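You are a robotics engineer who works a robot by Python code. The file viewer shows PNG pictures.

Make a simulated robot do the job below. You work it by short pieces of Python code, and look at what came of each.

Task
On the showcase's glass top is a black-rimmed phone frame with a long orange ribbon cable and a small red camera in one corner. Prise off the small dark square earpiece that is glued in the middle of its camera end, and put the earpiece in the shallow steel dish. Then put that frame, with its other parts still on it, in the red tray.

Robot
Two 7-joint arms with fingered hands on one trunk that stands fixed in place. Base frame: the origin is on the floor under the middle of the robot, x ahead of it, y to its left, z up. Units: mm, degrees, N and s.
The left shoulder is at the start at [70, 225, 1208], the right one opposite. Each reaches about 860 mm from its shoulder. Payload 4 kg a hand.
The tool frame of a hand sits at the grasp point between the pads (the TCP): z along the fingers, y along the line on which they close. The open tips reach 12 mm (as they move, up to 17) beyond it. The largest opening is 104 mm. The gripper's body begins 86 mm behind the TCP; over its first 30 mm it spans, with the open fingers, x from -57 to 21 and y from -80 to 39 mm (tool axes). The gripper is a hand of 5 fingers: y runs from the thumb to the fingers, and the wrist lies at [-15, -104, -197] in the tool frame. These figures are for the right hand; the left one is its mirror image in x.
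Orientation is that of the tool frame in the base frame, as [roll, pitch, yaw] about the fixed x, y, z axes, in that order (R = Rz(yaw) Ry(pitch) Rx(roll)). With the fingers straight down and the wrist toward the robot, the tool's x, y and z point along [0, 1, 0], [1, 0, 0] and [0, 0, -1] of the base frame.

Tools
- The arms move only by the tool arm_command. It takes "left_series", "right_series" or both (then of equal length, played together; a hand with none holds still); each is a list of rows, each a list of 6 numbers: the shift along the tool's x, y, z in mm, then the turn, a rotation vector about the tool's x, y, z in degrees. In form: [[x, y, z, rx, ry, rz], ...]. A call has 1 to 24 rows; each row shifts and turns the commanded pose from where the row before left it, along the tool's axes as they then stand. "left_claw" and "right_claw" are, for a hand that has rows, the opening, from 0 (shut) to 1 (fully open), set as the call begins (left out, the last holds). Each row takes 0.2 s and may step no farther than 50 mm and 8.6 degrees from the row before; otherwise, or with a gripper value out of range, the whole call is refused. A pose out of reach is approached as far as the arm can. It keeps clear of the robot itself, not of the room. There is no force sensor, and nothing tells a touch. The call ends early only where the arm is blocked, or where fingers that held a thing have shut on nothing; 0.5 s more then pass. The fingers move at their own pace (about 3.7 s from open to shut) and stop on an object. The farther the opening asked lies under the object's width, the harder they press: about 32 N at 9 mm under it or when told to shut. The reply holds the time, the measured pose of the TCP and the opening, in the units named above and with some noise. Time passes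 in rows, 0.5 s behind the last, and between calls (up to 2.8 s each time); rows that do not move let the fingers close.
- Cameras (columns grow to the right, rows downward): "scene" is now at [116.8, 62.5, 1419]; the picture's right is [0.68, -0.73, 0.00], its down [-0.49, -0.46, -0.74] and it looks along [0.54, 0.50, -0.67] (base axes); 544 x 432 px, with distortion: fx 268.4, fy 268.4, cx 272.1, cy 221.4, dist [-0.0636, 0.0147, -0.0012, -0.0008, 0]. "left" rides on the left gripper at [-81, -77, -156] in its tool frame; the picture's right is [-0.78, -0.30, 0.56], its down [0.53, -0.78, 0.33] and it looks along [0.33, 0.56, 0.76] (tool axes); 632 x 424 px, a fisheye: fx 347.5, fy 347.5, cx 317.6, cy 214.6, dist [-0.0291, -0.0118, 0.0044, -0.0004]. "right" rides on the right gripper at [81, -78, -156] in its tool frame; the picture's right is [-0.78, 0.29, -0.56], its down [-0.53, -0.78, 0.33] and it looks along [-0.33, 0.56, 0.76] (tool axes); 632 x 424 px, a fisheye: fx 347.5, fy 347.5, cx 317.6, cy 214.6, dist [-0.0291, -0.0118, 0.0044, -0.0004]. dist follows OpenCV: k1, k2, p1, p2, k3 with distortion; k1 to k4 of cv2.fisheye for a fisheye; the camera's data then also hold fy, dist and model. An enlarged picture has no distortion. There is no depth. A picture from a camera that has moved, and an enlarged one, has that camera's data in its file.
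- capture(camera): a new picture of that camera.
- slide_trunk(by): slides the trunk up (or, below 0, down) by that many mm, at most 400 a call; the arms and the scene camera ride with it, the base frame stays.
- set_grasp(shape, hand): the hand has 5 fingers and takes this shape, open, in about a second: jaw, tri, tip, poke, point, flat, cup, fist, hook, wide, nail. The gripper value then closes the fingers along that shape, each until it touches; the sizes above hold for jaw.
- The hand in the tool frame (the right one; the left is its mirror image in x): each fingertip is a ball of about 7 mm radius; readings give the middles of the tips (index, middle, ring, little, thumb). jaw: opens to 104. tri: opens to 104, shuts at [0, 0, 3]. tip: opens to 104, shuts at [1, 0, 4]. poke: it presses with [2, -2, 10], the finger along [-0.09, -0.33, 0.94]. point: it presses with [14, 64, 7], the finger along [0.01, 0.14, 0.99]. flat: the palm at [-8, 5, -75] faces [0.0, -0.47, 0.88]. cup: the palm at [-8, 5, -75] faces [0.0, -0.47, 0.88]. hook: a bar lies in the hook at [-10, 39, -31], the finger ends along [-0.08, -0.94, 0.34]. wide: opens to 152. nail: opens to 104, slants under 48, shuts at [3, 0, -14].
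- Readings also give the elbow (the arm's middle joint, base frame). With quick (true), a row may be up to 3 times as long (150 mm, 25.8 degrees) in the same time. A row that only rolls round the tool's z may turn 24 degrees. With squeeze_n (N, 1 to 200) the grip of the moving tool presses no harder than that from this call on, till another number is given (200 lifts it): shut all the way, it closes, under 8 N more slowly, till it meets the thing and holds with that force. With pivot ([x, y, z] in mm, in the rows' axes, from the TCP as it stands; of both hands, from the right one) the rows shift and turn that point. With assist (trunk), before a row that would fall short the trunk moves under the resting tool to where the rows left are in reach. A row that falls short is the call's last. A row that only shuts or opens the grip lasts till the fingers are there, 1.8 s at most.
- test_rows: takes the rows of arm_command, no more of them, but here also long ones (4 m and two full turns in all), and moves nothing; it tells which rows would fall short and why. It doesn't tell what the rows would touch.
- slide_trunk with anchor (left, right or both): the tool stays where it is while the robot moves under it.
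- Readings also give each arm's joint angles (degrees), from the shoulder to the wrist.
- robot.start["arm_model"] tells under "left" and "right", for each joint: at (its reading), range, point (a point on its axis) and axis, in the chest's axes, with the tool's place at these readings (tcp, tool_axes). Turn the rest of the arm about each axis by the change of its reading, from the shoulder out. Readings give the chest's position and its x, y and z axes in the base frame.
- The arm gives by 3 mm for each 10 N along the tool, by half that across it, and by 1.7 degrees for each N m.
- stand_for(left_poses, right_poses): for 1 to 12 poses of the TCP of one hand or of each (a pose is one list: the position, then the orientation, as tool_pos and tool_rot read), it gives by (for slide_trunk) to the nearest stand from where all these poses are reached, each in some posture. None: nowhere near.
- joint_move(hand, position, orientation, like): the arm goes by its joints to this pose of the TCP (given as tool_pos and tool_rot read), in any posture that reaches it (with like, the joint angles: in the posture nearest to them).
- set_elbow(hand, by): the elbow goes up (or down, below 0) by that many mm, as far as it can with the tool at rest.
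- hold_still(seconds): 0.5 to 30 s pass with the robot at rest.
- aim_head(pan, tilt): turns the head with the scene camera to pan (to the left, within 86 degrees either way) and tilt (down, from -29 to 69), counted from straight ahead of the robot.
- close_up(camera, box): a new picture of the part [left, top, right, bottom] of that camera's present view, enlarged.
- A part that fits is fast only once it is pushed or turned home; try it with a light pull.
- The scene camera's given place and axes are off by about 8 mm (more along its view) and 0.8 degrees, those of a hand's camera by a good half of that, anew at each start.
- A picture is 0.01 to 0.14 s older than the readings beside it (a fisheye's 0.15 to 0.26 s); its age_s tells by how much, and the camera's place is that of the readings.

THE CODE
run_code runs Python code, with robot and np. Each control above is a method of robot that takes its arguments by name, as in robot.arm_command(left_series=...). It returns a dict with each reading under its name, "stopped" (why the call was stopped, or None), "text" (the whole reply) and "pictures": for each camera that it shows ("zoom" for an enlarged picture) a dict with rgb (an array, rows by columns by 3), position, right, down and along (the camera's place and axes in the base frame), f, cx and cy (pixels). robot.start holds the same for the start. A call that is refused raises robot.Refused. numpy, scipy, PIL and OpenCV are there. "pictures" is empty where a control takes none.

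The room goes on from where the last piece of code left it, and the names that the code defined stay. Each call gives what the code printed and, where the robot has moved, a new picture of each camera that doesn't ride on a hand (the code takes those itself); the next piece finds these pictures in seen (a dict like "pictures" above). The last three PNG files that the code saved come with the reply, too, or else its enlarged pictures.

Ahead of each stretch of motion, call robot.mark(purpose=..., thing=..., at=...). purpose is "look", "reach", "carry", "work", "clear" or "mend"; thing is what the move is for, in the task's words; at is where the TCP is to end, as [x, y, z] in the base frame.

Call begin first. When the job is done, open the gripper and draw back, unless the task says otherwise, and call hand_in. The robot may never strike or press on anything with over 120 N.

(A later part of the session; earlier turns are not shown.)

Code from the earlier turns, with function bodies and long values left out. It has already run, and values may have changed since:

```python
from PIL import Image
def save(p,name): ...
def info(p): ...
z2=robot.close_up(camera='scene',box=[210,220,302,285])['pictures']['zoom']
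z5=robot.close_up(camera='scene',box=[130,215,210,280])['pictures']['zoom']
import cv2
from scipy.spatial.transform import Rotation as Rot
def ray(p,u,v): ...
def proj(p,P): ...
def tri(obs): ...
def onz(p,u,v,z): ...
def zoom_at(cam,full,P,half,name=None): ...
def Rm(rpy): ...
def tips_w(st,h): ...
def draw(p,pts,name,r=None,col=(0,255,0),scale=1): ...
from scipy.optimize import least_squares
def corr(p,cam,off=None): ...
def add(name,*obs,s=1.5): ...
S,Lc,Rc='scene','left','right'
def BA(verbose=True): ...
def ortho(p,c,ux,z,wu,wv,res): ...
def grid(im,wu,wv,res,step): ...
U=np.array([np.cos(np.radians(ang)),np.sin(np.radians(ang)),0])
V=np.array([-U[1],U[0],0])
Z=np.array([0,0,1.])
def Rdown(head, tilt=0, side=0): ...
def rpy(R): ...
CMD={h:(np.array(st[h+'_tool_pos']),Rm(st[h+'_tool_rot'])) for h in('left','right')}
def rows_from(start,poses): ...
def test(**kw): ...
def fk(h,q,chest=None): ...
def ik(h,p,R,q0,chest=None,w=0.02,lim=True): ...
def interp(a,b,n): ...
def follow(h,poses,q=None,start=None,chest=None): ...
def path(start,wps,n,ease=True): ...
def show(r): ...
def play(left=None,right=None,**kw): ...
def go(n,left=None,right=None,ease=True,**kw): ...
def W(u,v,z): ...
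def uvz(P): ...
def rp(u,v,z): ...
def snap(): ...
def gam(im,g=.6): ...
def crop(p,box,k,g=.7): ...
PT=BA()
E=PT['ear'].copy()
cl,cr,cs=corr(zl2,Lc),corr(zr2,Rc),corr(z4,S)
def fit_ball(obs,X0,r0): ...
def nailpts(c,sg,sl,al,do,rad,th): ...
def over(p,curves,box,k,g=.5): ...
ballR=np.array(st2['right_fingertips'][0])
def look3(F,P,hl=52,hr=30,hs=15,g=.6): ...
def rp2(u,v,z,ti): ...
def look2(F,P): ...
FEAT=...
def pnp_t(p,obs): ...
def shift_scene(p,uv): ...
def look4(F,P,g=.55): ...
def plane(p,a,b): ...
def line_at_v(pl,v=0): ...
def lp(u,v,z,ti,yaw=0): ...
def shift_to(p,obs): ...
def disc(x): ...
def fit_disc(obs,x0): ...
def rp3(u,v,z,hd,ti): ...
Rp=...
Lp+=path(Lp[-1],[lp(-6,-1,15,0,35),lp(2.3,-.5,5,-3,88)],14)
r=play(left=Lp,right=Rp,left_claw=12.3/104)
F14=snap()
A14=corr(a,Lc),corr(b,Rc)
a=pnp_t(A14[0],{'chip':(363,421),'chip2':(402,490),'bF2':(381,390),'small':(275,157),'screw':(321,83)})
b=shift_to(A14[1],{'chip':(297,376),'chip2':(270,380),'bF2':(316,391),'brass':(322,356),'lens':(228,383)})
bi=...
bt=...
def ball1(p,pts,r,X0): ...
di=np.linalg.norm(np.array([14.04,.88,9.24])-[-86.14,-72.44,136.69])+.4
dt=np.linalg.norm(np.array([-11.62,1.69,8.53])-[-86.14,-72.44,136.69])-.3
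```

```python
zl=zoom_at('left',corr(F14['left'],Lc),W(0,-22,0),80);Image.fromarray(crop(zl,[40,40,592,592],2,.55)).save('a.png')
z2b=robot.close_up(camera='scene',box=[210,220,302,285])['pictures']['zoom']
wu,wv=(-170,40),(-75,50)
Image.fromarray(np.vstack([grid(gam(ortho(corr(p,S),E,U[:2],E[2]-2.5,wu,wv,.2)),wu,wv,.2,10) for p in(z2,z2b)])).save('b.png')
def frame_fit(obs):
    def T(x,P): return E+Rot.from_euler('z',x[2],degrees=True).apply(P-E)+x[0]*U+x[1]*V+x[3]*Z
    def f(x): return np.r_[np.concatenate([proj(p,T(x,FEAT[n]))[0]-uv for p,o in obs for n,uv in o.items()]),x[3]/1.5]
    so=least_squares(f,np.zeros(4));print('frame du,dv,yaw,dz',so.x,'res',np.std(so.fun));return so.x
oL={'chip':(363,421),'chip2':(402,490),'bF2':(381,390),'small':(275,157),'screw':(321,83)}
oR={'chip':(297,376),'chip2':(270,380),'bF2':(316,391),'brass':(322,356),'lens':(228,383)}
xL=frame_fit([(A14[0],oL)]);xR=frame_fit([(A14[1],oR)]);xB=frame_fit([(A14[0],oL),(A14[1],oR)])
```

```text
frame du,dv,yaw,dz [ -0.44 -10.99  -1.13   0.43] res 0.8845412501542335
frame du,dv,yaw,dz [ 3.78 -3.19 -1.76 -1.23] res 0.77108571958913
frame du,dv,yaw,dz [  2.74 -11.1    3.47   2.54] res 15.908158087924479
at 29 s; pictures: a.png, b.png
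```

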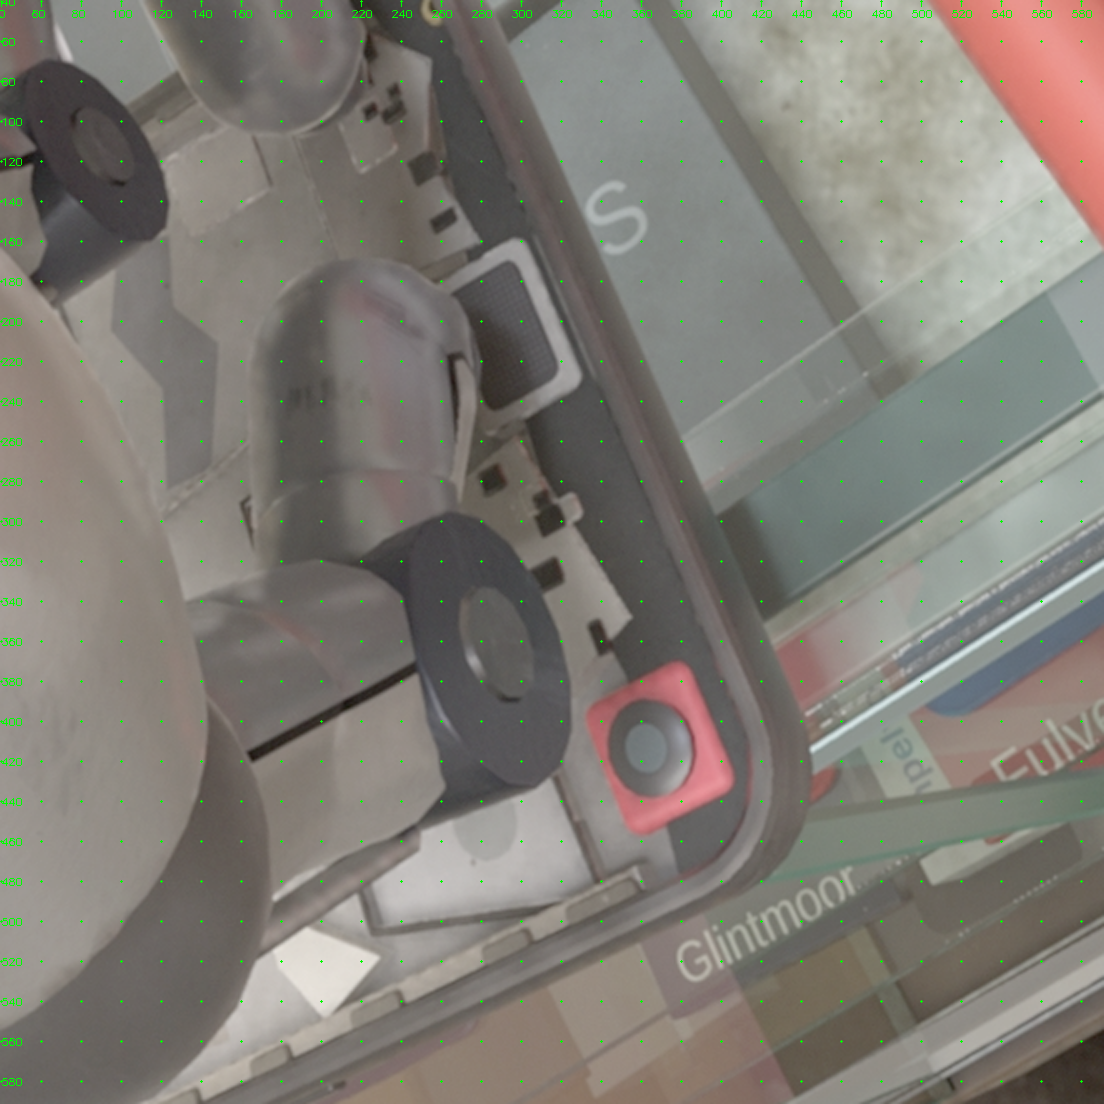

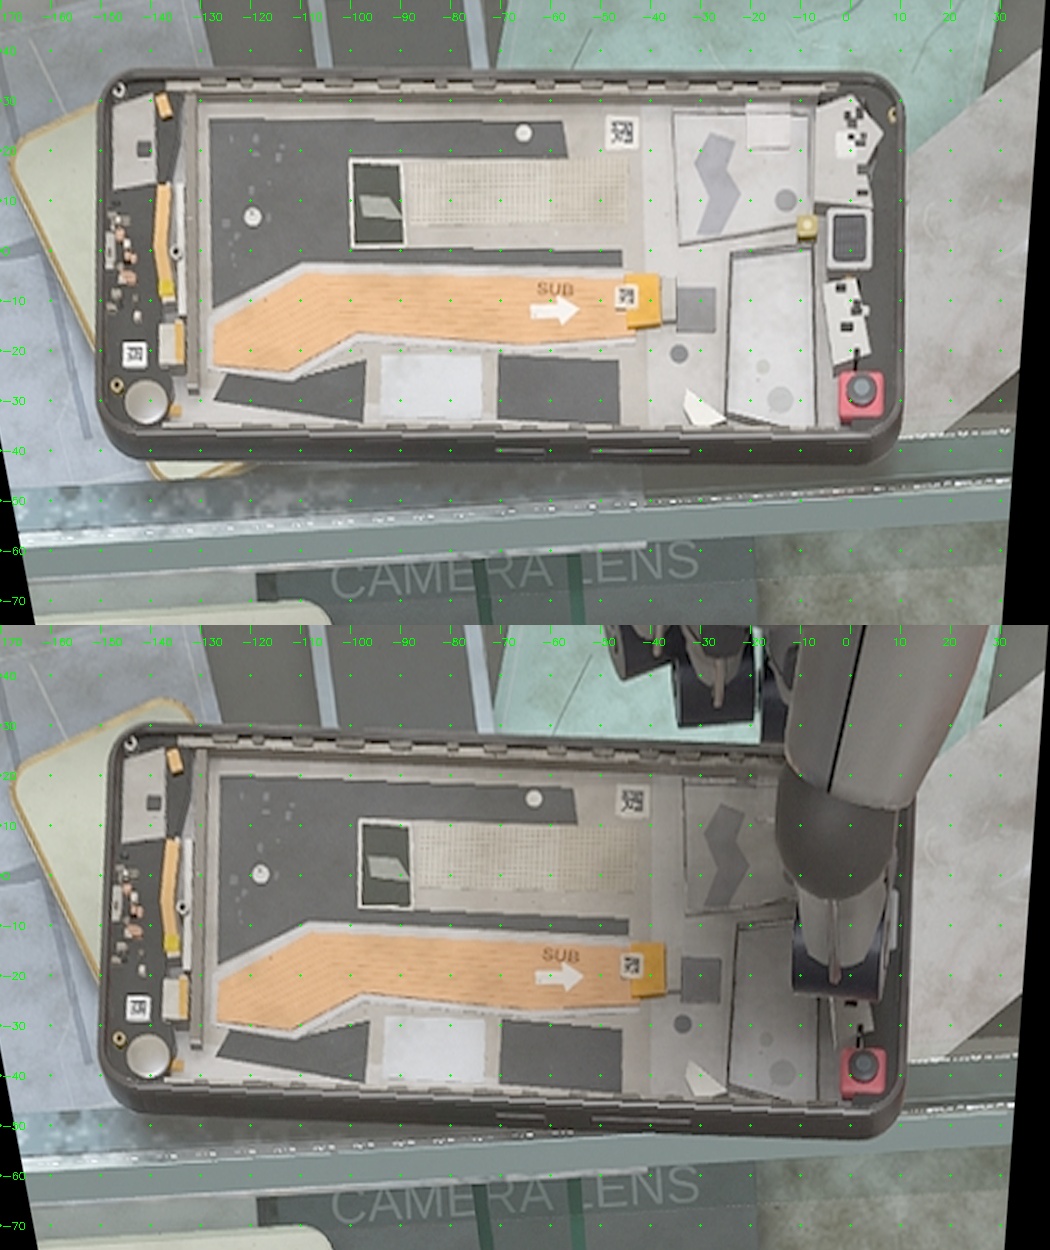

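```python
FYAW=-1.55
def toframe(p,dv=-10.3,yaw=FYAW):
    Rz=Rot.from_euler('z',-yaw,degrees=True);q=dict(p)
    q['position']=E+Rz.apply(p['position']-E-dv*V)
    for k in('right','down','along'):q[k]=Rz.apply(p[k])
    return q
a=pnp_t(toframe(A14[0]),oL)
a2=pnp_t(toframe(corr(zl,Lc)),{'chip':(286,278.5),'chip2':(313,327),'bF2':(299,257),'small':(225,94.5),'lens':(362,413.5)})
b=shift_to(toframe(A14[1]),oR)
pi=[(155,155),(175,168),(208,173),(260,138),(271,100)];pt=[(203,302),(232,273),(272,262),(315,272),(342,298)]
bi=fit_ball([(a,pi),(b,[(422,325),(426,307),(440,294),(426,345)])],W(1,24,10),7);print('index ball',uvz(bi[0]),bi[1:])
bt=fit_ball([(a,pt),(b,[(412,312),(408,287),(396,267),(405,338),(388,357)])],W(0,-4,12),8);print('thumb ball',uvz(bt[0]),bt[1:])
print('ear',[uvz(onz(a,u,v,E[2]-.3)) for u,v in((384,246),(428,351),(362,392))],uvz(onz(b,357,399,E[2]-.1)))
print(uvz(ball1(a,pi,7.04,di)),uvz(ball1(a,pt,7.85,dt)))
```

```text
cam [ 73.57 -55.51 152.94] shift [ 0.48  0.65 -0.3 ] res 1.200832674815931
cam [ 73.36 -55.46 152.73] shift [ 0.28  0.7  -0.52] res 1.083638412946597
index ball [-0.22 25.36 10.22] (np.float64(7.374500963948383), np.float64(0.13253598405771855))
thumb ball [-0.67 -3.56 14.14] (np.float64(8.125162676978356), np.float64(0.20865821195605533))
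ear [array([ 8.13,  5.11, -0.3 ]), array([ 8.01, -6.68, -0.3 ]), array([-0.43, -6.86, -0.3 ])] [ 3.47 -0.31 -0.1 ]
[ 0.44 24.33 11.33] [-0.13 -3.31 14.33]
at 29 s; pictures: none, as the robot has not moved
```

```python
robot.mark(purpose='reach',thing='earpiece',at=[float(x) for x in lp(4.3,-11.7,-2.7,-1.5,88)[0]])
r=play(left=[lp(2.7,-2.8,5,-2.7,88),lp(3.5,-7,4.7,-2.2,88),lp(4.1,-10.4,4,-1.7,88),lp(4.3,-11.7,2.8,-1.5,88),lp(4.3,-11.7,1,-1.5,88),lp(4.3,-11.7,-1.2,-1.5,88),lp(4.3,-11.7,-2.7,-1.5,88)])
st15=r;F15=snap();print(uvz(tips_w(r,'left'))[[0,4]])
def look5(F,P,g=.55):
    a=zoom_at('left',corr(F['left'],Lc),P,60);Image.fromarray(crop(a,[40,40,592,592],2,g)).save('a.png')
    b=zoom_at('right',corr(F['right'],Rc),P,18);Image.fromarray(crop(b,[140,140,500,500],3,g)).save('b.png')
    return corr(a,Lc),corr(b,Rc)
A15=look5(F15,W(2,-16,4))
```

```text
stopped: None t 30.9
left [445.  312.5 948.8] [-178.7, 0.1, 129.4] w 12.4 err [1.8  0.88 2.77] rot err [-0.2 -0.1  0.1] 
   q [40.4, 63.4, -46.7, 132.3, 36.5, -103.9, 90.4] 
   tips [[-2.8, 13.9, -13.3], [8.3, -3.9, -48.2], [25.0, -6.8, -56.6], [36.0, -8.6, -61.7], [-2.2, -14.3, -15.0]]
right [ 440.3  -49.4 1027.8] [165.8, -0.2, 151.8] w 0.1 err [-1.96  0.7   1.42] rot err [-0.2   0.15  0.24] 
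   q [88.4, 54.3, -91.3, 128.2, -107.5, 39.0, -160.3] 
   tips [[13.7, 62.4, -0.4], [-10.1, -7.6, -57.3], [-24.7, -9.1, -62.3], [-37.5, -9.5, -67.2], [17.5, 30.4, -26.6]]
chest [-0.4, 0.2, 1208.4]
["left joints allow a turn about the tool's z of: [260.0, -70.0]"]
[[  3.85   4.71   5.94]
 [  2.22 -23.4    8.27]]
at 31 s; pictures: scene, a.png, b.png
```

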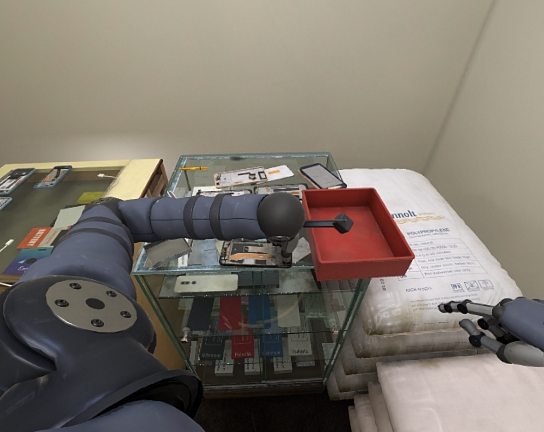

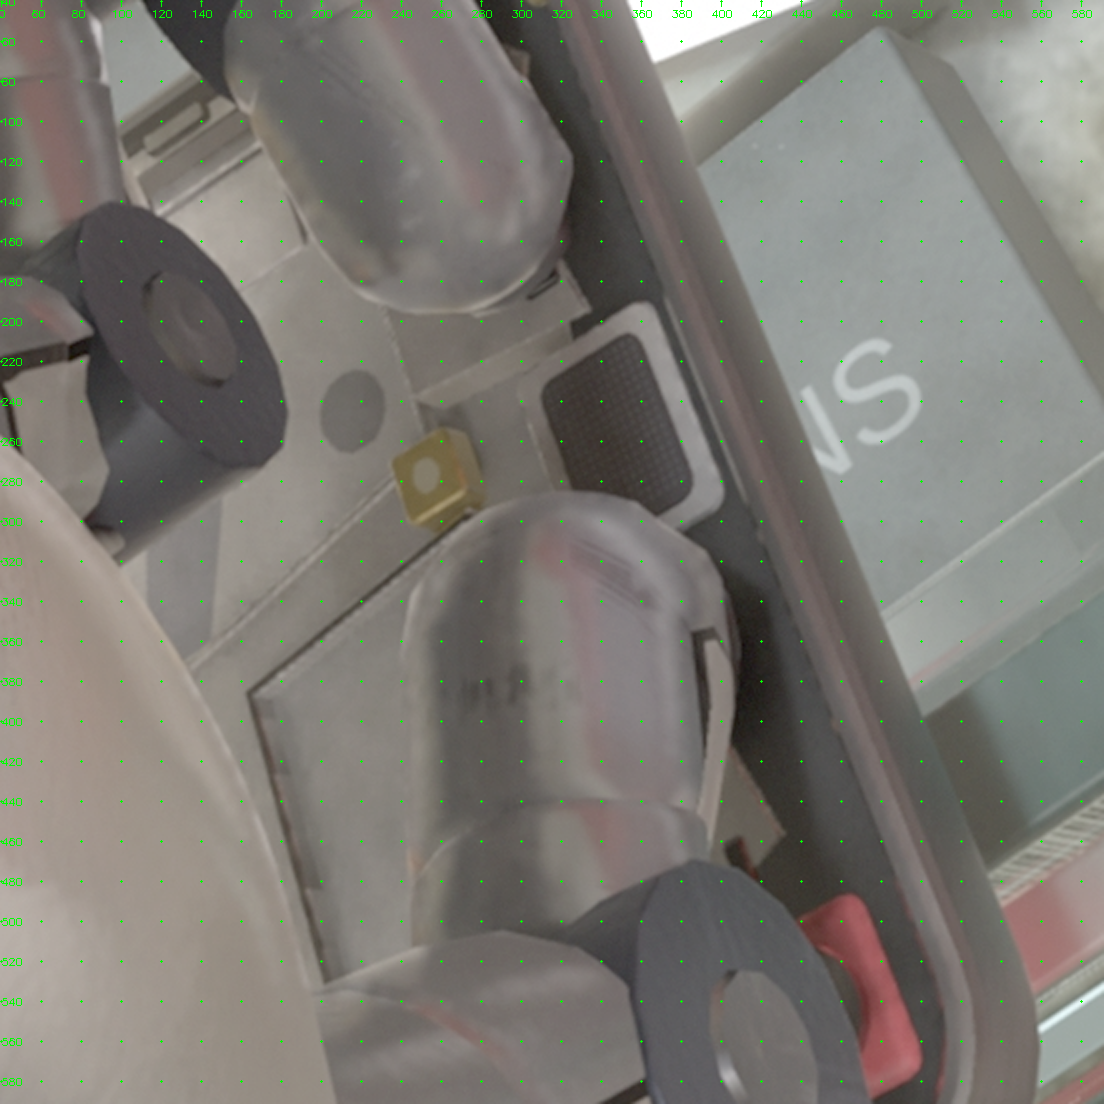

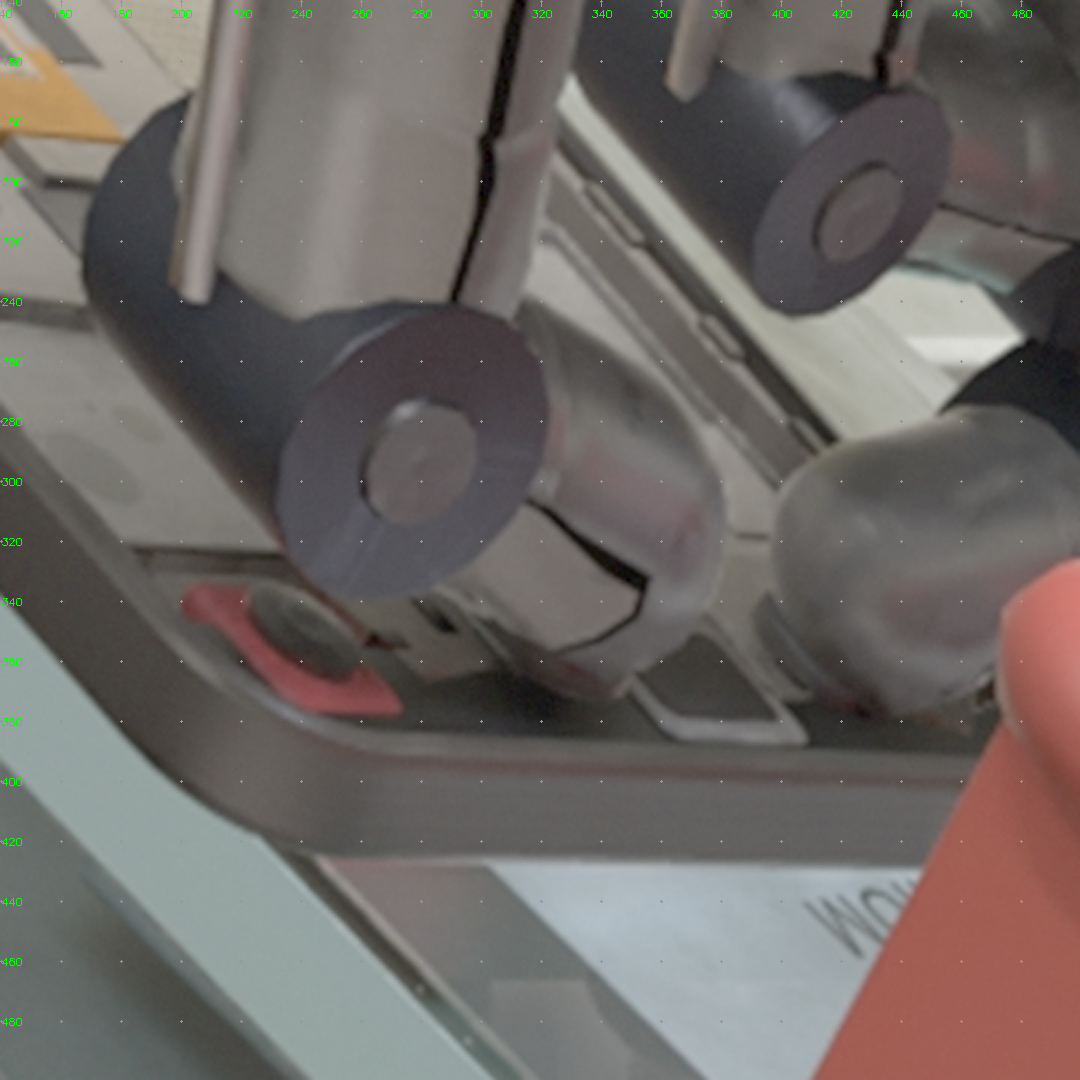

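```python
FEAT['bB2']=W(4.64,6.6,-.75);FEAT['bB1']=W(-6.97,8.24,-1.0)
X,e=tri([(cl,323,476),(cr,763-632,326),(cs,143,198)]);print(uvz(X),e)
X,e=tri([(cl,323,476),(cr,843-632,223),(cs,143,198)]);print(uvz(X),e);FEAT['fence']=X
X,e=tri([(cl,372,167),(a,463,520),(cs,309,292)]);print(uvz(X),e);FEAT['bF3']=X
a15=pnp_t(toframe(A15[0]),{'brass':(252,277),'dot1':(215.5,245),'bB2':(334,195),'bB1':(245,236),'bF3':(431,456),'fence':(163,385)})
b15=shift_to(toframe(A15[1]),{'lens':(243.5,347.5),'chip2':(285,344.5)})
pi=[(207,175),(228,189),(262,196),(315,160),(326,122)];pt=[(256,326),(285,296),(326,284),(370,294),(396,320)]
print(uvz(ball1(a15,pi,7.04,di)),uvz(ball1(a15,pt,7.85,dt)))
bi=fit_ball([(a15,pi),(b15,[(396,322),(400,304),(414,290),(400,342)])],W(2,14,5),7);print('index ball',uvz(bi[0]),bi[1:])
bt=fit_ball([(a15,pt),(b15,[(381,313),(377,288),(364,268),(375,339),(357,359)])],W(2,-14,7),8);print('thumb ball',uvz(bt[0]),bt[1:])
print(np.array(F15['left']['position'])-F14['left']['position'])
```

```text
[-22.09   7.83 -23.48] [4.3, 7.7, 8.2]
[-23.68  -1.25  -1.93] [0.2, 0.2, 0.3]
[  4.29 -22.41  -1.02] [0.2, 0.2, 0.3]
cam [ 75.74 -70.88 147.63] shift [-0.58 -0.    1.8 ] res 1.6455658646789395
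[ 3.52 13.37  8.11] [  2.92 -14.23  10.29]
index ball [ 1.67 15.79  4.77] (np.float64(7.484182439112991), np.float64(0.139384304303994))
thumb ball [  1.34 -13.52   8.15] (np.float64(8.090019991576572), np.float64(0.2714272016926606))
[ -9.3 -12.   -7.5]
at 31 s; pictures: none, as the robot has not moved
```

```python
z2c=robot.close_up(camera='scene',box=[210,220,302,285])['pictures']['zoom']
def match(A,B,box,m=60):
    t=cv2.cvtColor(A['rgb'][box[1]:box[3],box[0]:box[2]],cv2.COLOR_RGB2GRAY);x0,y0=max(0,box[0]-m),max(0,box[1]-m)
    s=cv2.cvtColor(B['rgb'][y0:box[3]+m,x0:box[2]+m],cv2.COLOR_RGB2GRAY)
    k=4;t=cv2.resize(t,None,fx=k,fy=k,interpolation=cv2.INTER_CUBIC);s=cv2.resize(s,None,fx=k,fy=k,interpolation=cv2.INTER_CUBIC)
    R_=cv2.matchTemplate(s,t,cv2.TM_CCOEFF_NORMED);_,mx,_,l=cv2.minMaxLoc(R_)
    return np.array([l[0]/k+x0-box[0],l[1]/k+y0-box[1]]),round(mx,2)
def jac(p,P): return np.array([proj(p,P+d)[0]-proj(p,P)[0] for d in(U,V,Z)]).T
Image.fromarray(np.hstack([crop(z2b,[380,100,520,310],4),crop(z2c,[380,100,520,310],4)])).save('a.png')
dS,m1=match(z2b,z2c,[425,205,472,242],30);dS0,m2=match(z2b,z2c,[100,150,300,270],10)
dR,m3=match(A14[1],A15[1],[275,240,355,330]);dR0,m4=match(A14[1],A15[1],[150,375,280,470])
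print(dS,dS0,dR,dR0,m1,m2,m3,m4)
P=W(8,-42,18);J=np.vstack([jac(corr(z2b,S),P),jac(A14[1],P)]);print(J)
x,res,_,_=np.linalg.lstsq(J,np.r_[dS-dS0,dR-dR0],rcond=None);print('IP moved',x,res)
```

```text
[ 16.25 -18.  ] [0.75 0.  ] [-36.75   6.  ] [ 14.25 -35.75] 0.42 0.99 0.88 0.86
[[ 2.77 -0.11  0.13]
 [ 0.03 -2.12 -1.82]
 [ 4.52  4.4   2.56]
 [ 4.97  0.22 -5.68]]
IP moved [-1.45 -1.64 -7.92] [2005.89]
at 31 s; pictures: a.png
```

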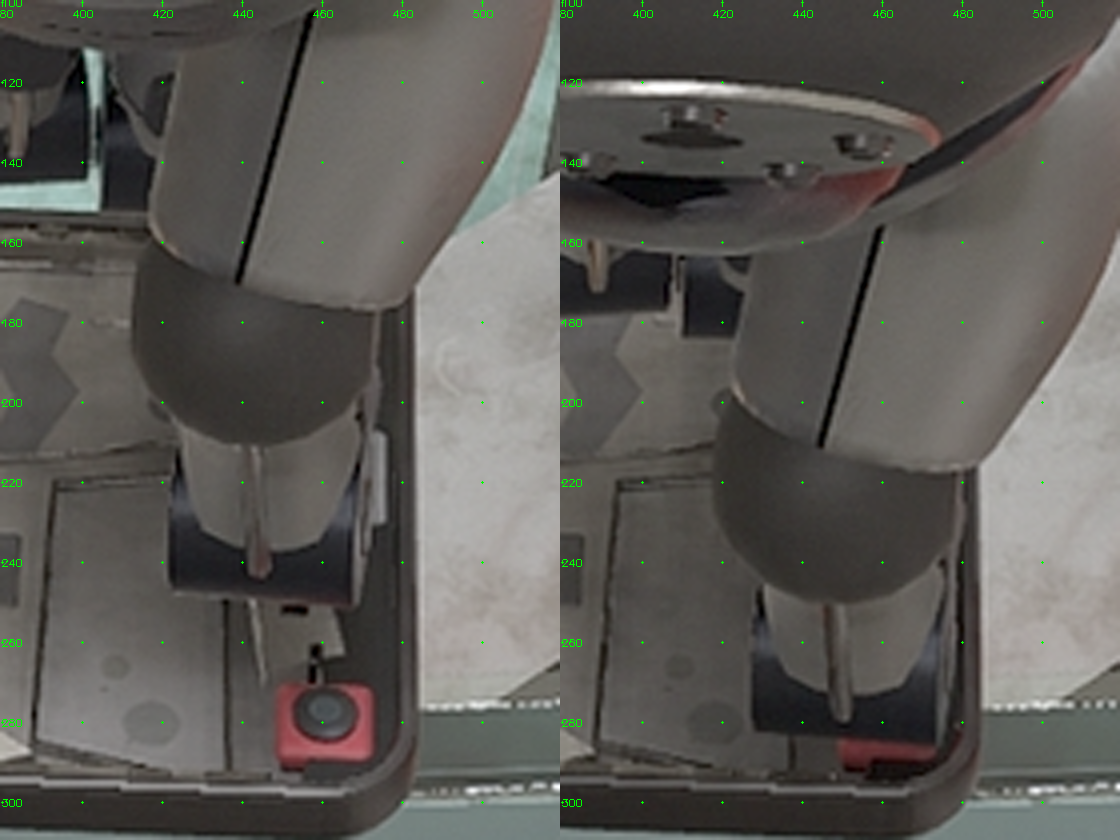

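```python
robot.mark(purpose='reach',thing='earpiece',at=[float(x) for x in lp(4.3,-11.9,-4.2,0,88)[0]])
r=play(left=[lp(4.3,-11.8,-3.5,-.7,88),lp(4.3,-11.9,-4.2,0,88)])
st16=r;F16=snap();print(uvz(tips_w(r,'left'))[[0,4]])
A16=look5(F16,W(2,-16,4))
z2d=robot.close_up(camera='scene',box=[210,220,302,285])['pictures']['zoom']
def moved(zA,zB,rA,rB,sbox,rbox,P):
    dS,m1=match(zA,zB,sbox,20);dS0,m2=match(zA,zB,[100,150,300,270],10)
    dR,m3=match(rA,rB,rbox,40);dR0,m4=match(rA,rB,[160,345,270,440],40)
    J=np.vstack([jac(corr(zA,S),P),jac(rA,P)]);x,res,_,_=np.linalg.lstsq(J,np.r_[dS-dS0,dR-dR0],rcond=None)
    print(dS,dS0,dR,dR0,m1,m2,m3,m4,'moved',x,res)
moved(z2c,z2d,A15[1],A16[1],[424,235,478,283],[237,245,320,335],W(8,-48,14))
print('index',match(A15[1],A16[1],[392,285,465,360],30))
```

```text
stopped: None t 31.7
left [442.9 311.8 948.2] [179.8, 0.1, 129.5] w 12.9 err [-0.26  0.22  3.65] rot err [-0.2 -0.1 -0. ] 
   q [40.0, 63.2, -47.4, 133.1, 34.3, -104.3, 91.1] 
   tips [[-2.9, 13.0, -13.8], [8.3, -3.9, -48.2], [25.0, -6.8, -56.6], [36.0, -8.6, -61.7], [-2.2, -14.3, -15.0]]
right [ 440.1  -49.5 1027.8] [165.7, -0.2, 151.8] w 0.1 err [-2.16  0.6   1.42] rot err [-0.3   0.15  0.24] 
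   q [88.4, 54.3, -91.3, 128.2, -107.5, 39.0, -160.3] 
   tips [[13.7, 62.4, -0.4], [-10.1, -7.6, -57.3], [-24.7, -9.1, -62.3], [-37.5, -9.5, -67.2], [17.5, 30.4, -26.6]]
chest [-0.5, -0.0, 1208.4]
["left joints allow a turn about the tool's z of: [260.0, -70.0]"]
[[  3.02   1.43   6.2 ]
 [  1.36 -25.83   7.3 ]]
[0.25 7.5 ] [0.   0.75] [-8.   28.25] [ 2.   12.25] 0.94 0.91 0.93 0.98 moved [ 0.18 -0.9  -2.69] [0.]
index (array([-1.  , 19.25]), 0.82)
at 32 s; pictures: scene, a.png, b.png
```

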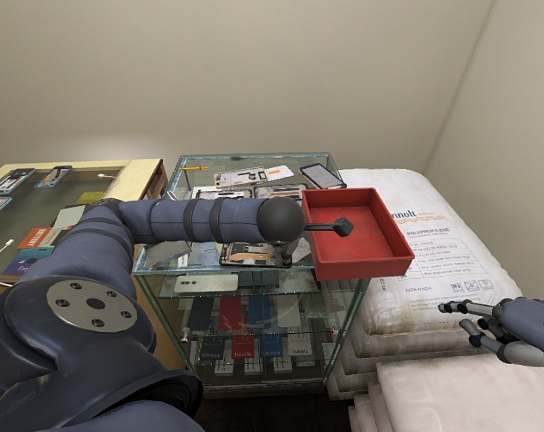

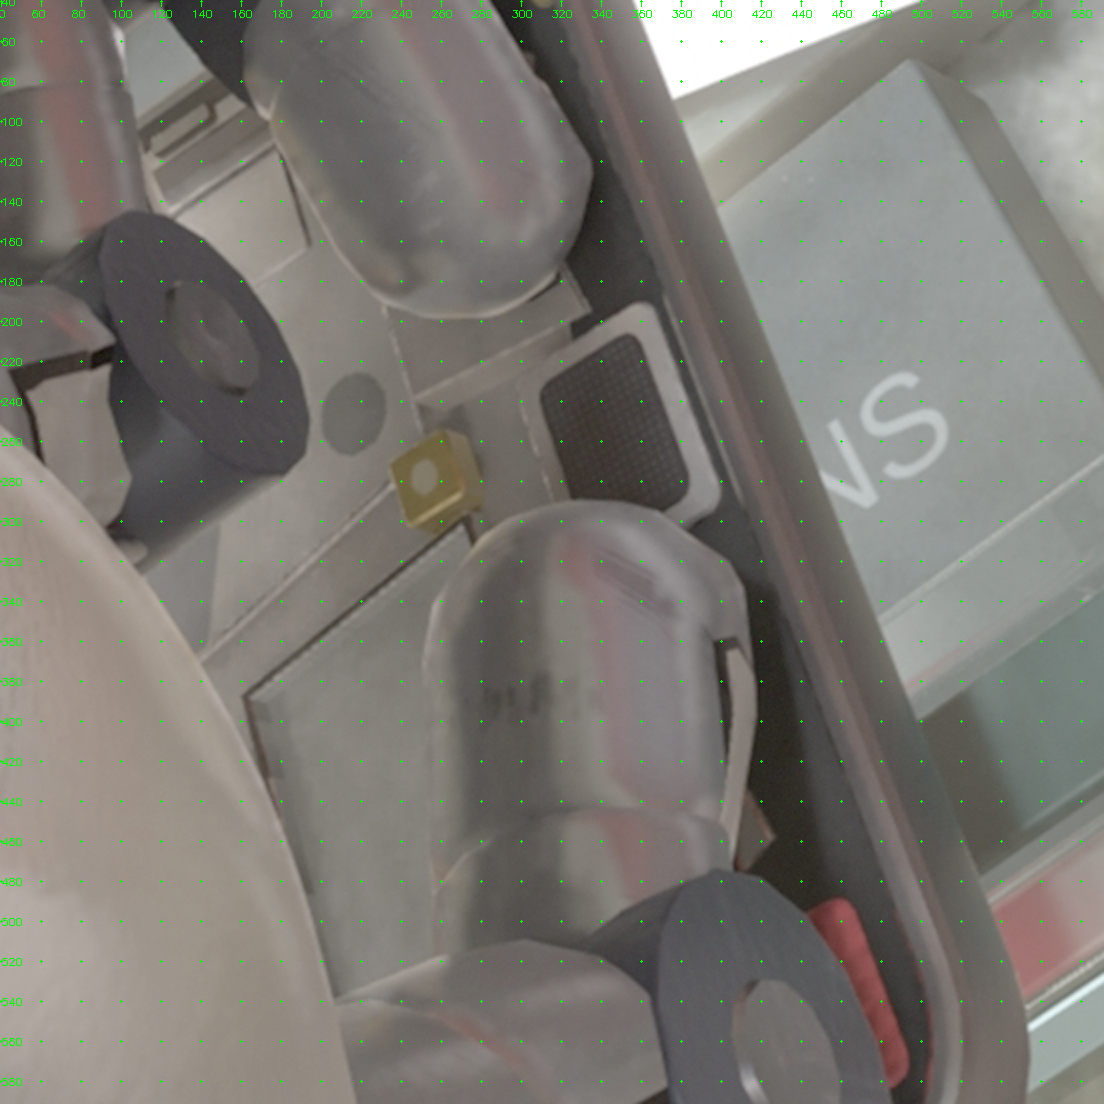

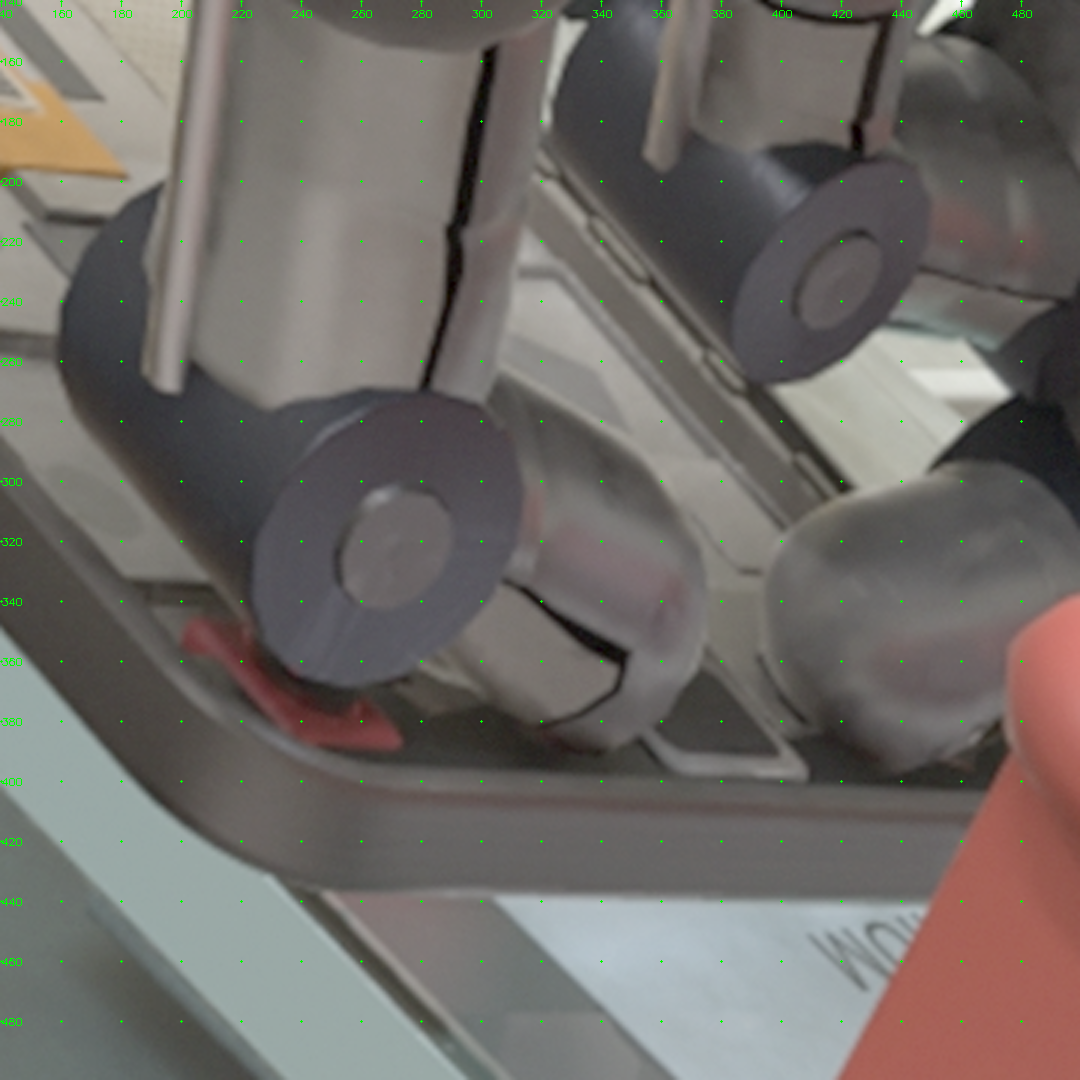

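```python
robot.mark(purpose='reach',thing='earpiece',at=[float(x) for x in lp(4.5,-11.5,-5,0,88)[0]])
r=play(left=[lp(4.4,-11.7,-4.7,0,88),lp(4.5,-11.5,-5,0,88),lp(4.5,-11.5,-5,0,88),lp(4.5,-11.5,-5,0,88)],left_claw=0,squeeze_n=4)
st17=r;F17=snap();print(uvz(tips_w(r,'left'))[[0,4]])
A17=look5(F17,W(2,-16,4))
```

```text
stopped: None t 33.3
left [443.7 312.3 947. ] [179.8, 0.1, 129.4] w 7.9 err [0.11 0.61 3.25] rot err [-0.2 -0.1  0.1] 
   q [39.9, 63.2, -47.5, 133.1, 34.2, -104.1, 91.1] 
   tips [[-4.0, 10.4, -13.3], [8.3, -3.4, -55.4], [25.4, -6.2, -60.9], [36.4, -6.7, -66.5], [-3.0, -13.2, -16.2]]
right [ 439.6  -49.8 1027. ] [165.7, -0.2, 151.8] w 0.1 err [-2.66  0.3   0.62] rot err [-0.3   0.15  0.24] 
   q [88.4, 54.3, -91.3, 128.2, -107.5, 39.0, -160.3] 
   tips [[13.7, 62.4, -0.4], [-10.1, -7.6, -57.3], [-24.7, -9.1, -62.3], [-37.5, -9.5, -67.2], [17.5, 30.4, -26.6]]
chest [-0.0, 0.4, 1206.6]
["left joints allow a turn about the tool's z of: [260.0, -70.0]"]
[[  4.2   -0.28   4.49]
 [  2.33 -23.84   7.31]]
at 33 s; pictures: scene, a.png, b.png
```

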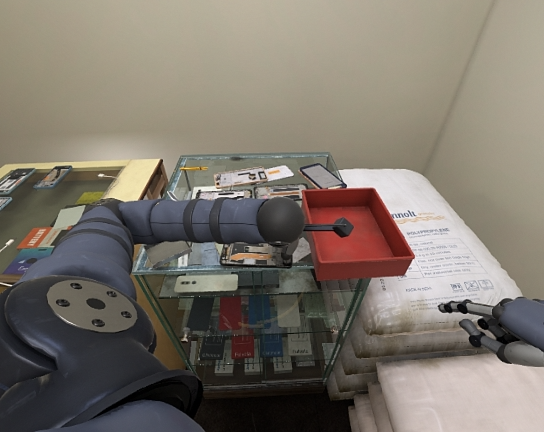

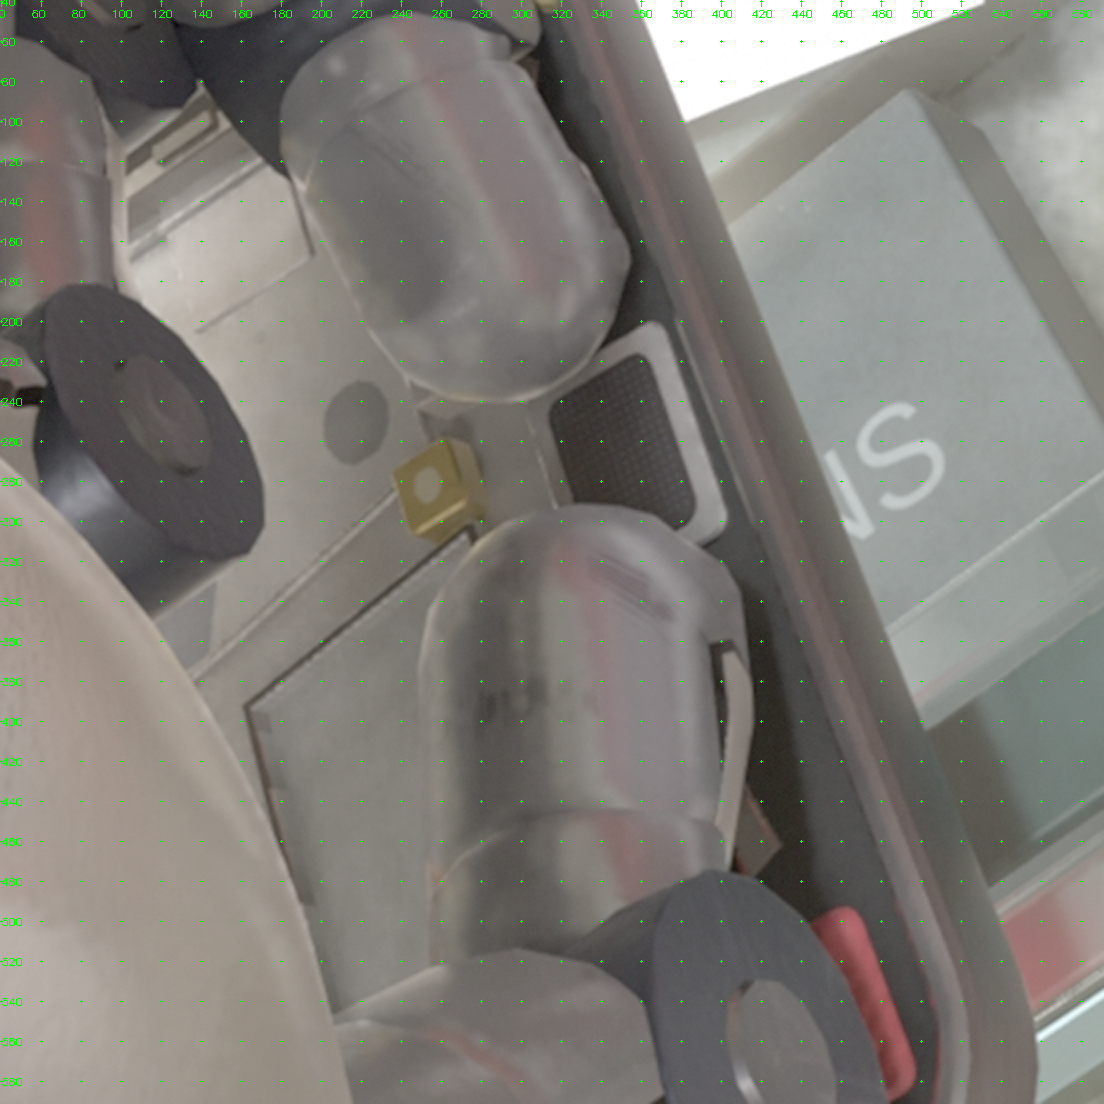

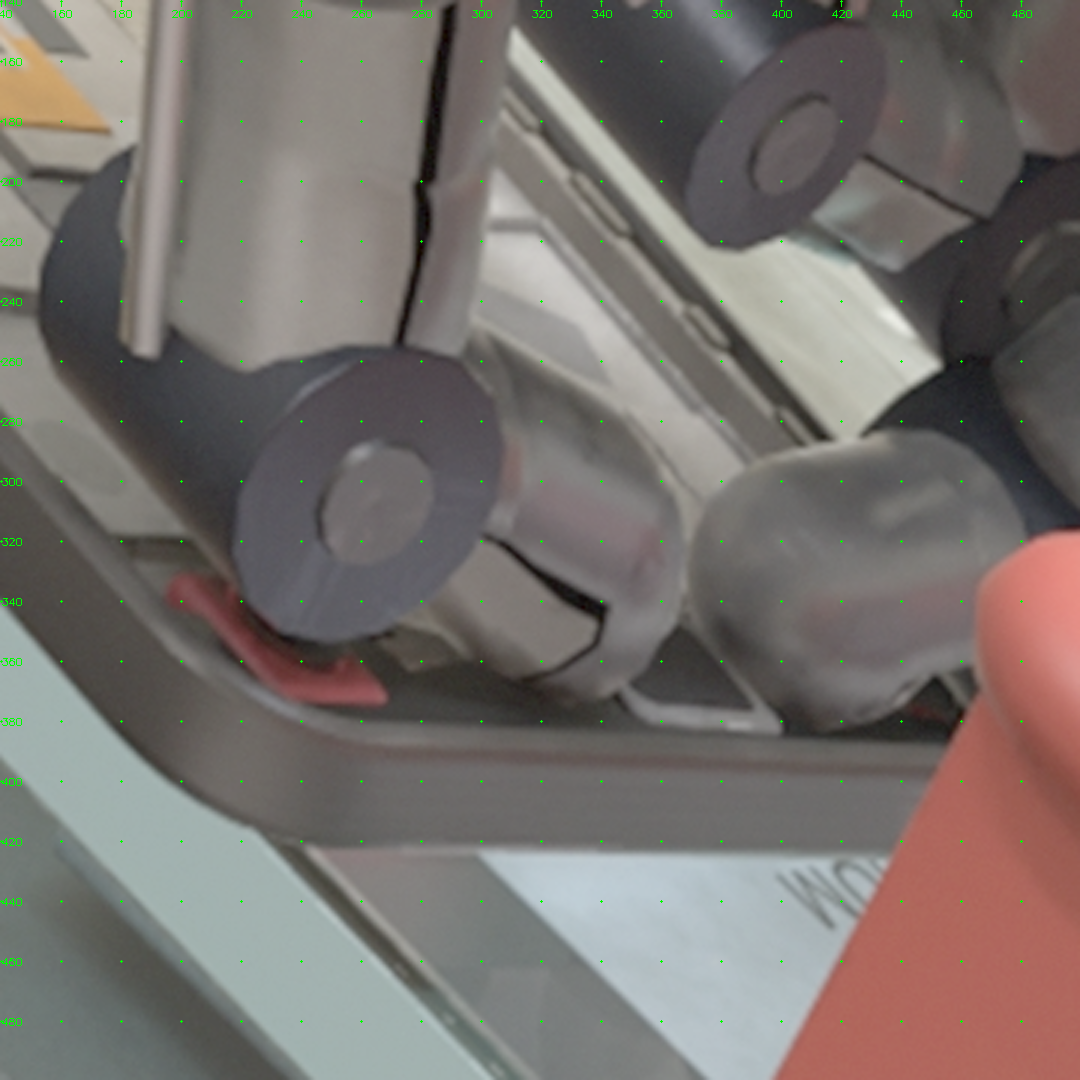

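```python
robot.mark(purpose='carry',thing='earpiece',at=[float(x) for x in lp(4,-11.5,16,0,88)[0]])
r=play(left=[lp(4.4,-11.5,-3,0,88),lp(4.2,-11.5,1,0,88),lp(4,-11.5,8,0,88),lp(4,-11.5,16,0,88)])
st18=r;F18=snap();print(uvz(tips_w(r,'left'))[[0,4]])
A18=look5(F18,W(2,-16,16))
z5b=robot.close_up(camera='scene',box=[130,215,210,280])['pictures']['zoom'];Image.fromarray(crop(z5,[60,80,460,380],2,.7)).save('c.png')
```

```text
stopped: None t 34.6
left [444.9 314.  967.2] [-180.0, 0.0, 129.5] w 7.6 err [1.64 1.93 2.45] rot err [ 0. -0. -0.] 
   q [42.1, 63.4, -45.5, 133.8, 37.4, -106.5, 90.0] 
   tips [[-3.5, 10.4, -13.5], [8.5, -2.2, -55.7], [25.3, -5.9, -61.6], [37.0, -6.9, -68.0], [-2.3, -11.7, -16.1]]
right [ 440.   -49.5 1026.9] [165.8, -0.2, 151.8] w 0.1 err [-2.26  0.6   0.52] rot err [-0.2   0.15  0.24] 
   q [88.4, 54.3, -91.3, 128.2, -107.5, 39.0, -160.3] 
   tips [[13.7, 62.4, -0.4], [-10.1, -7.6, -57.3], [-24.7, -9.1, -62.3], [-37.5, -9.5, -67.2], [17.5, 30.4, -26.6]]
chest [0.5, 0.6, 1206.5]
["left joints allow a turn about the tool's z of: [260.0, -70.0]"]
[[  3.23   1.81  24.85]
 [  1.26 -20.23  27.45]]
at 35 s; pictures: scene, a.png, b.png, c.png
```

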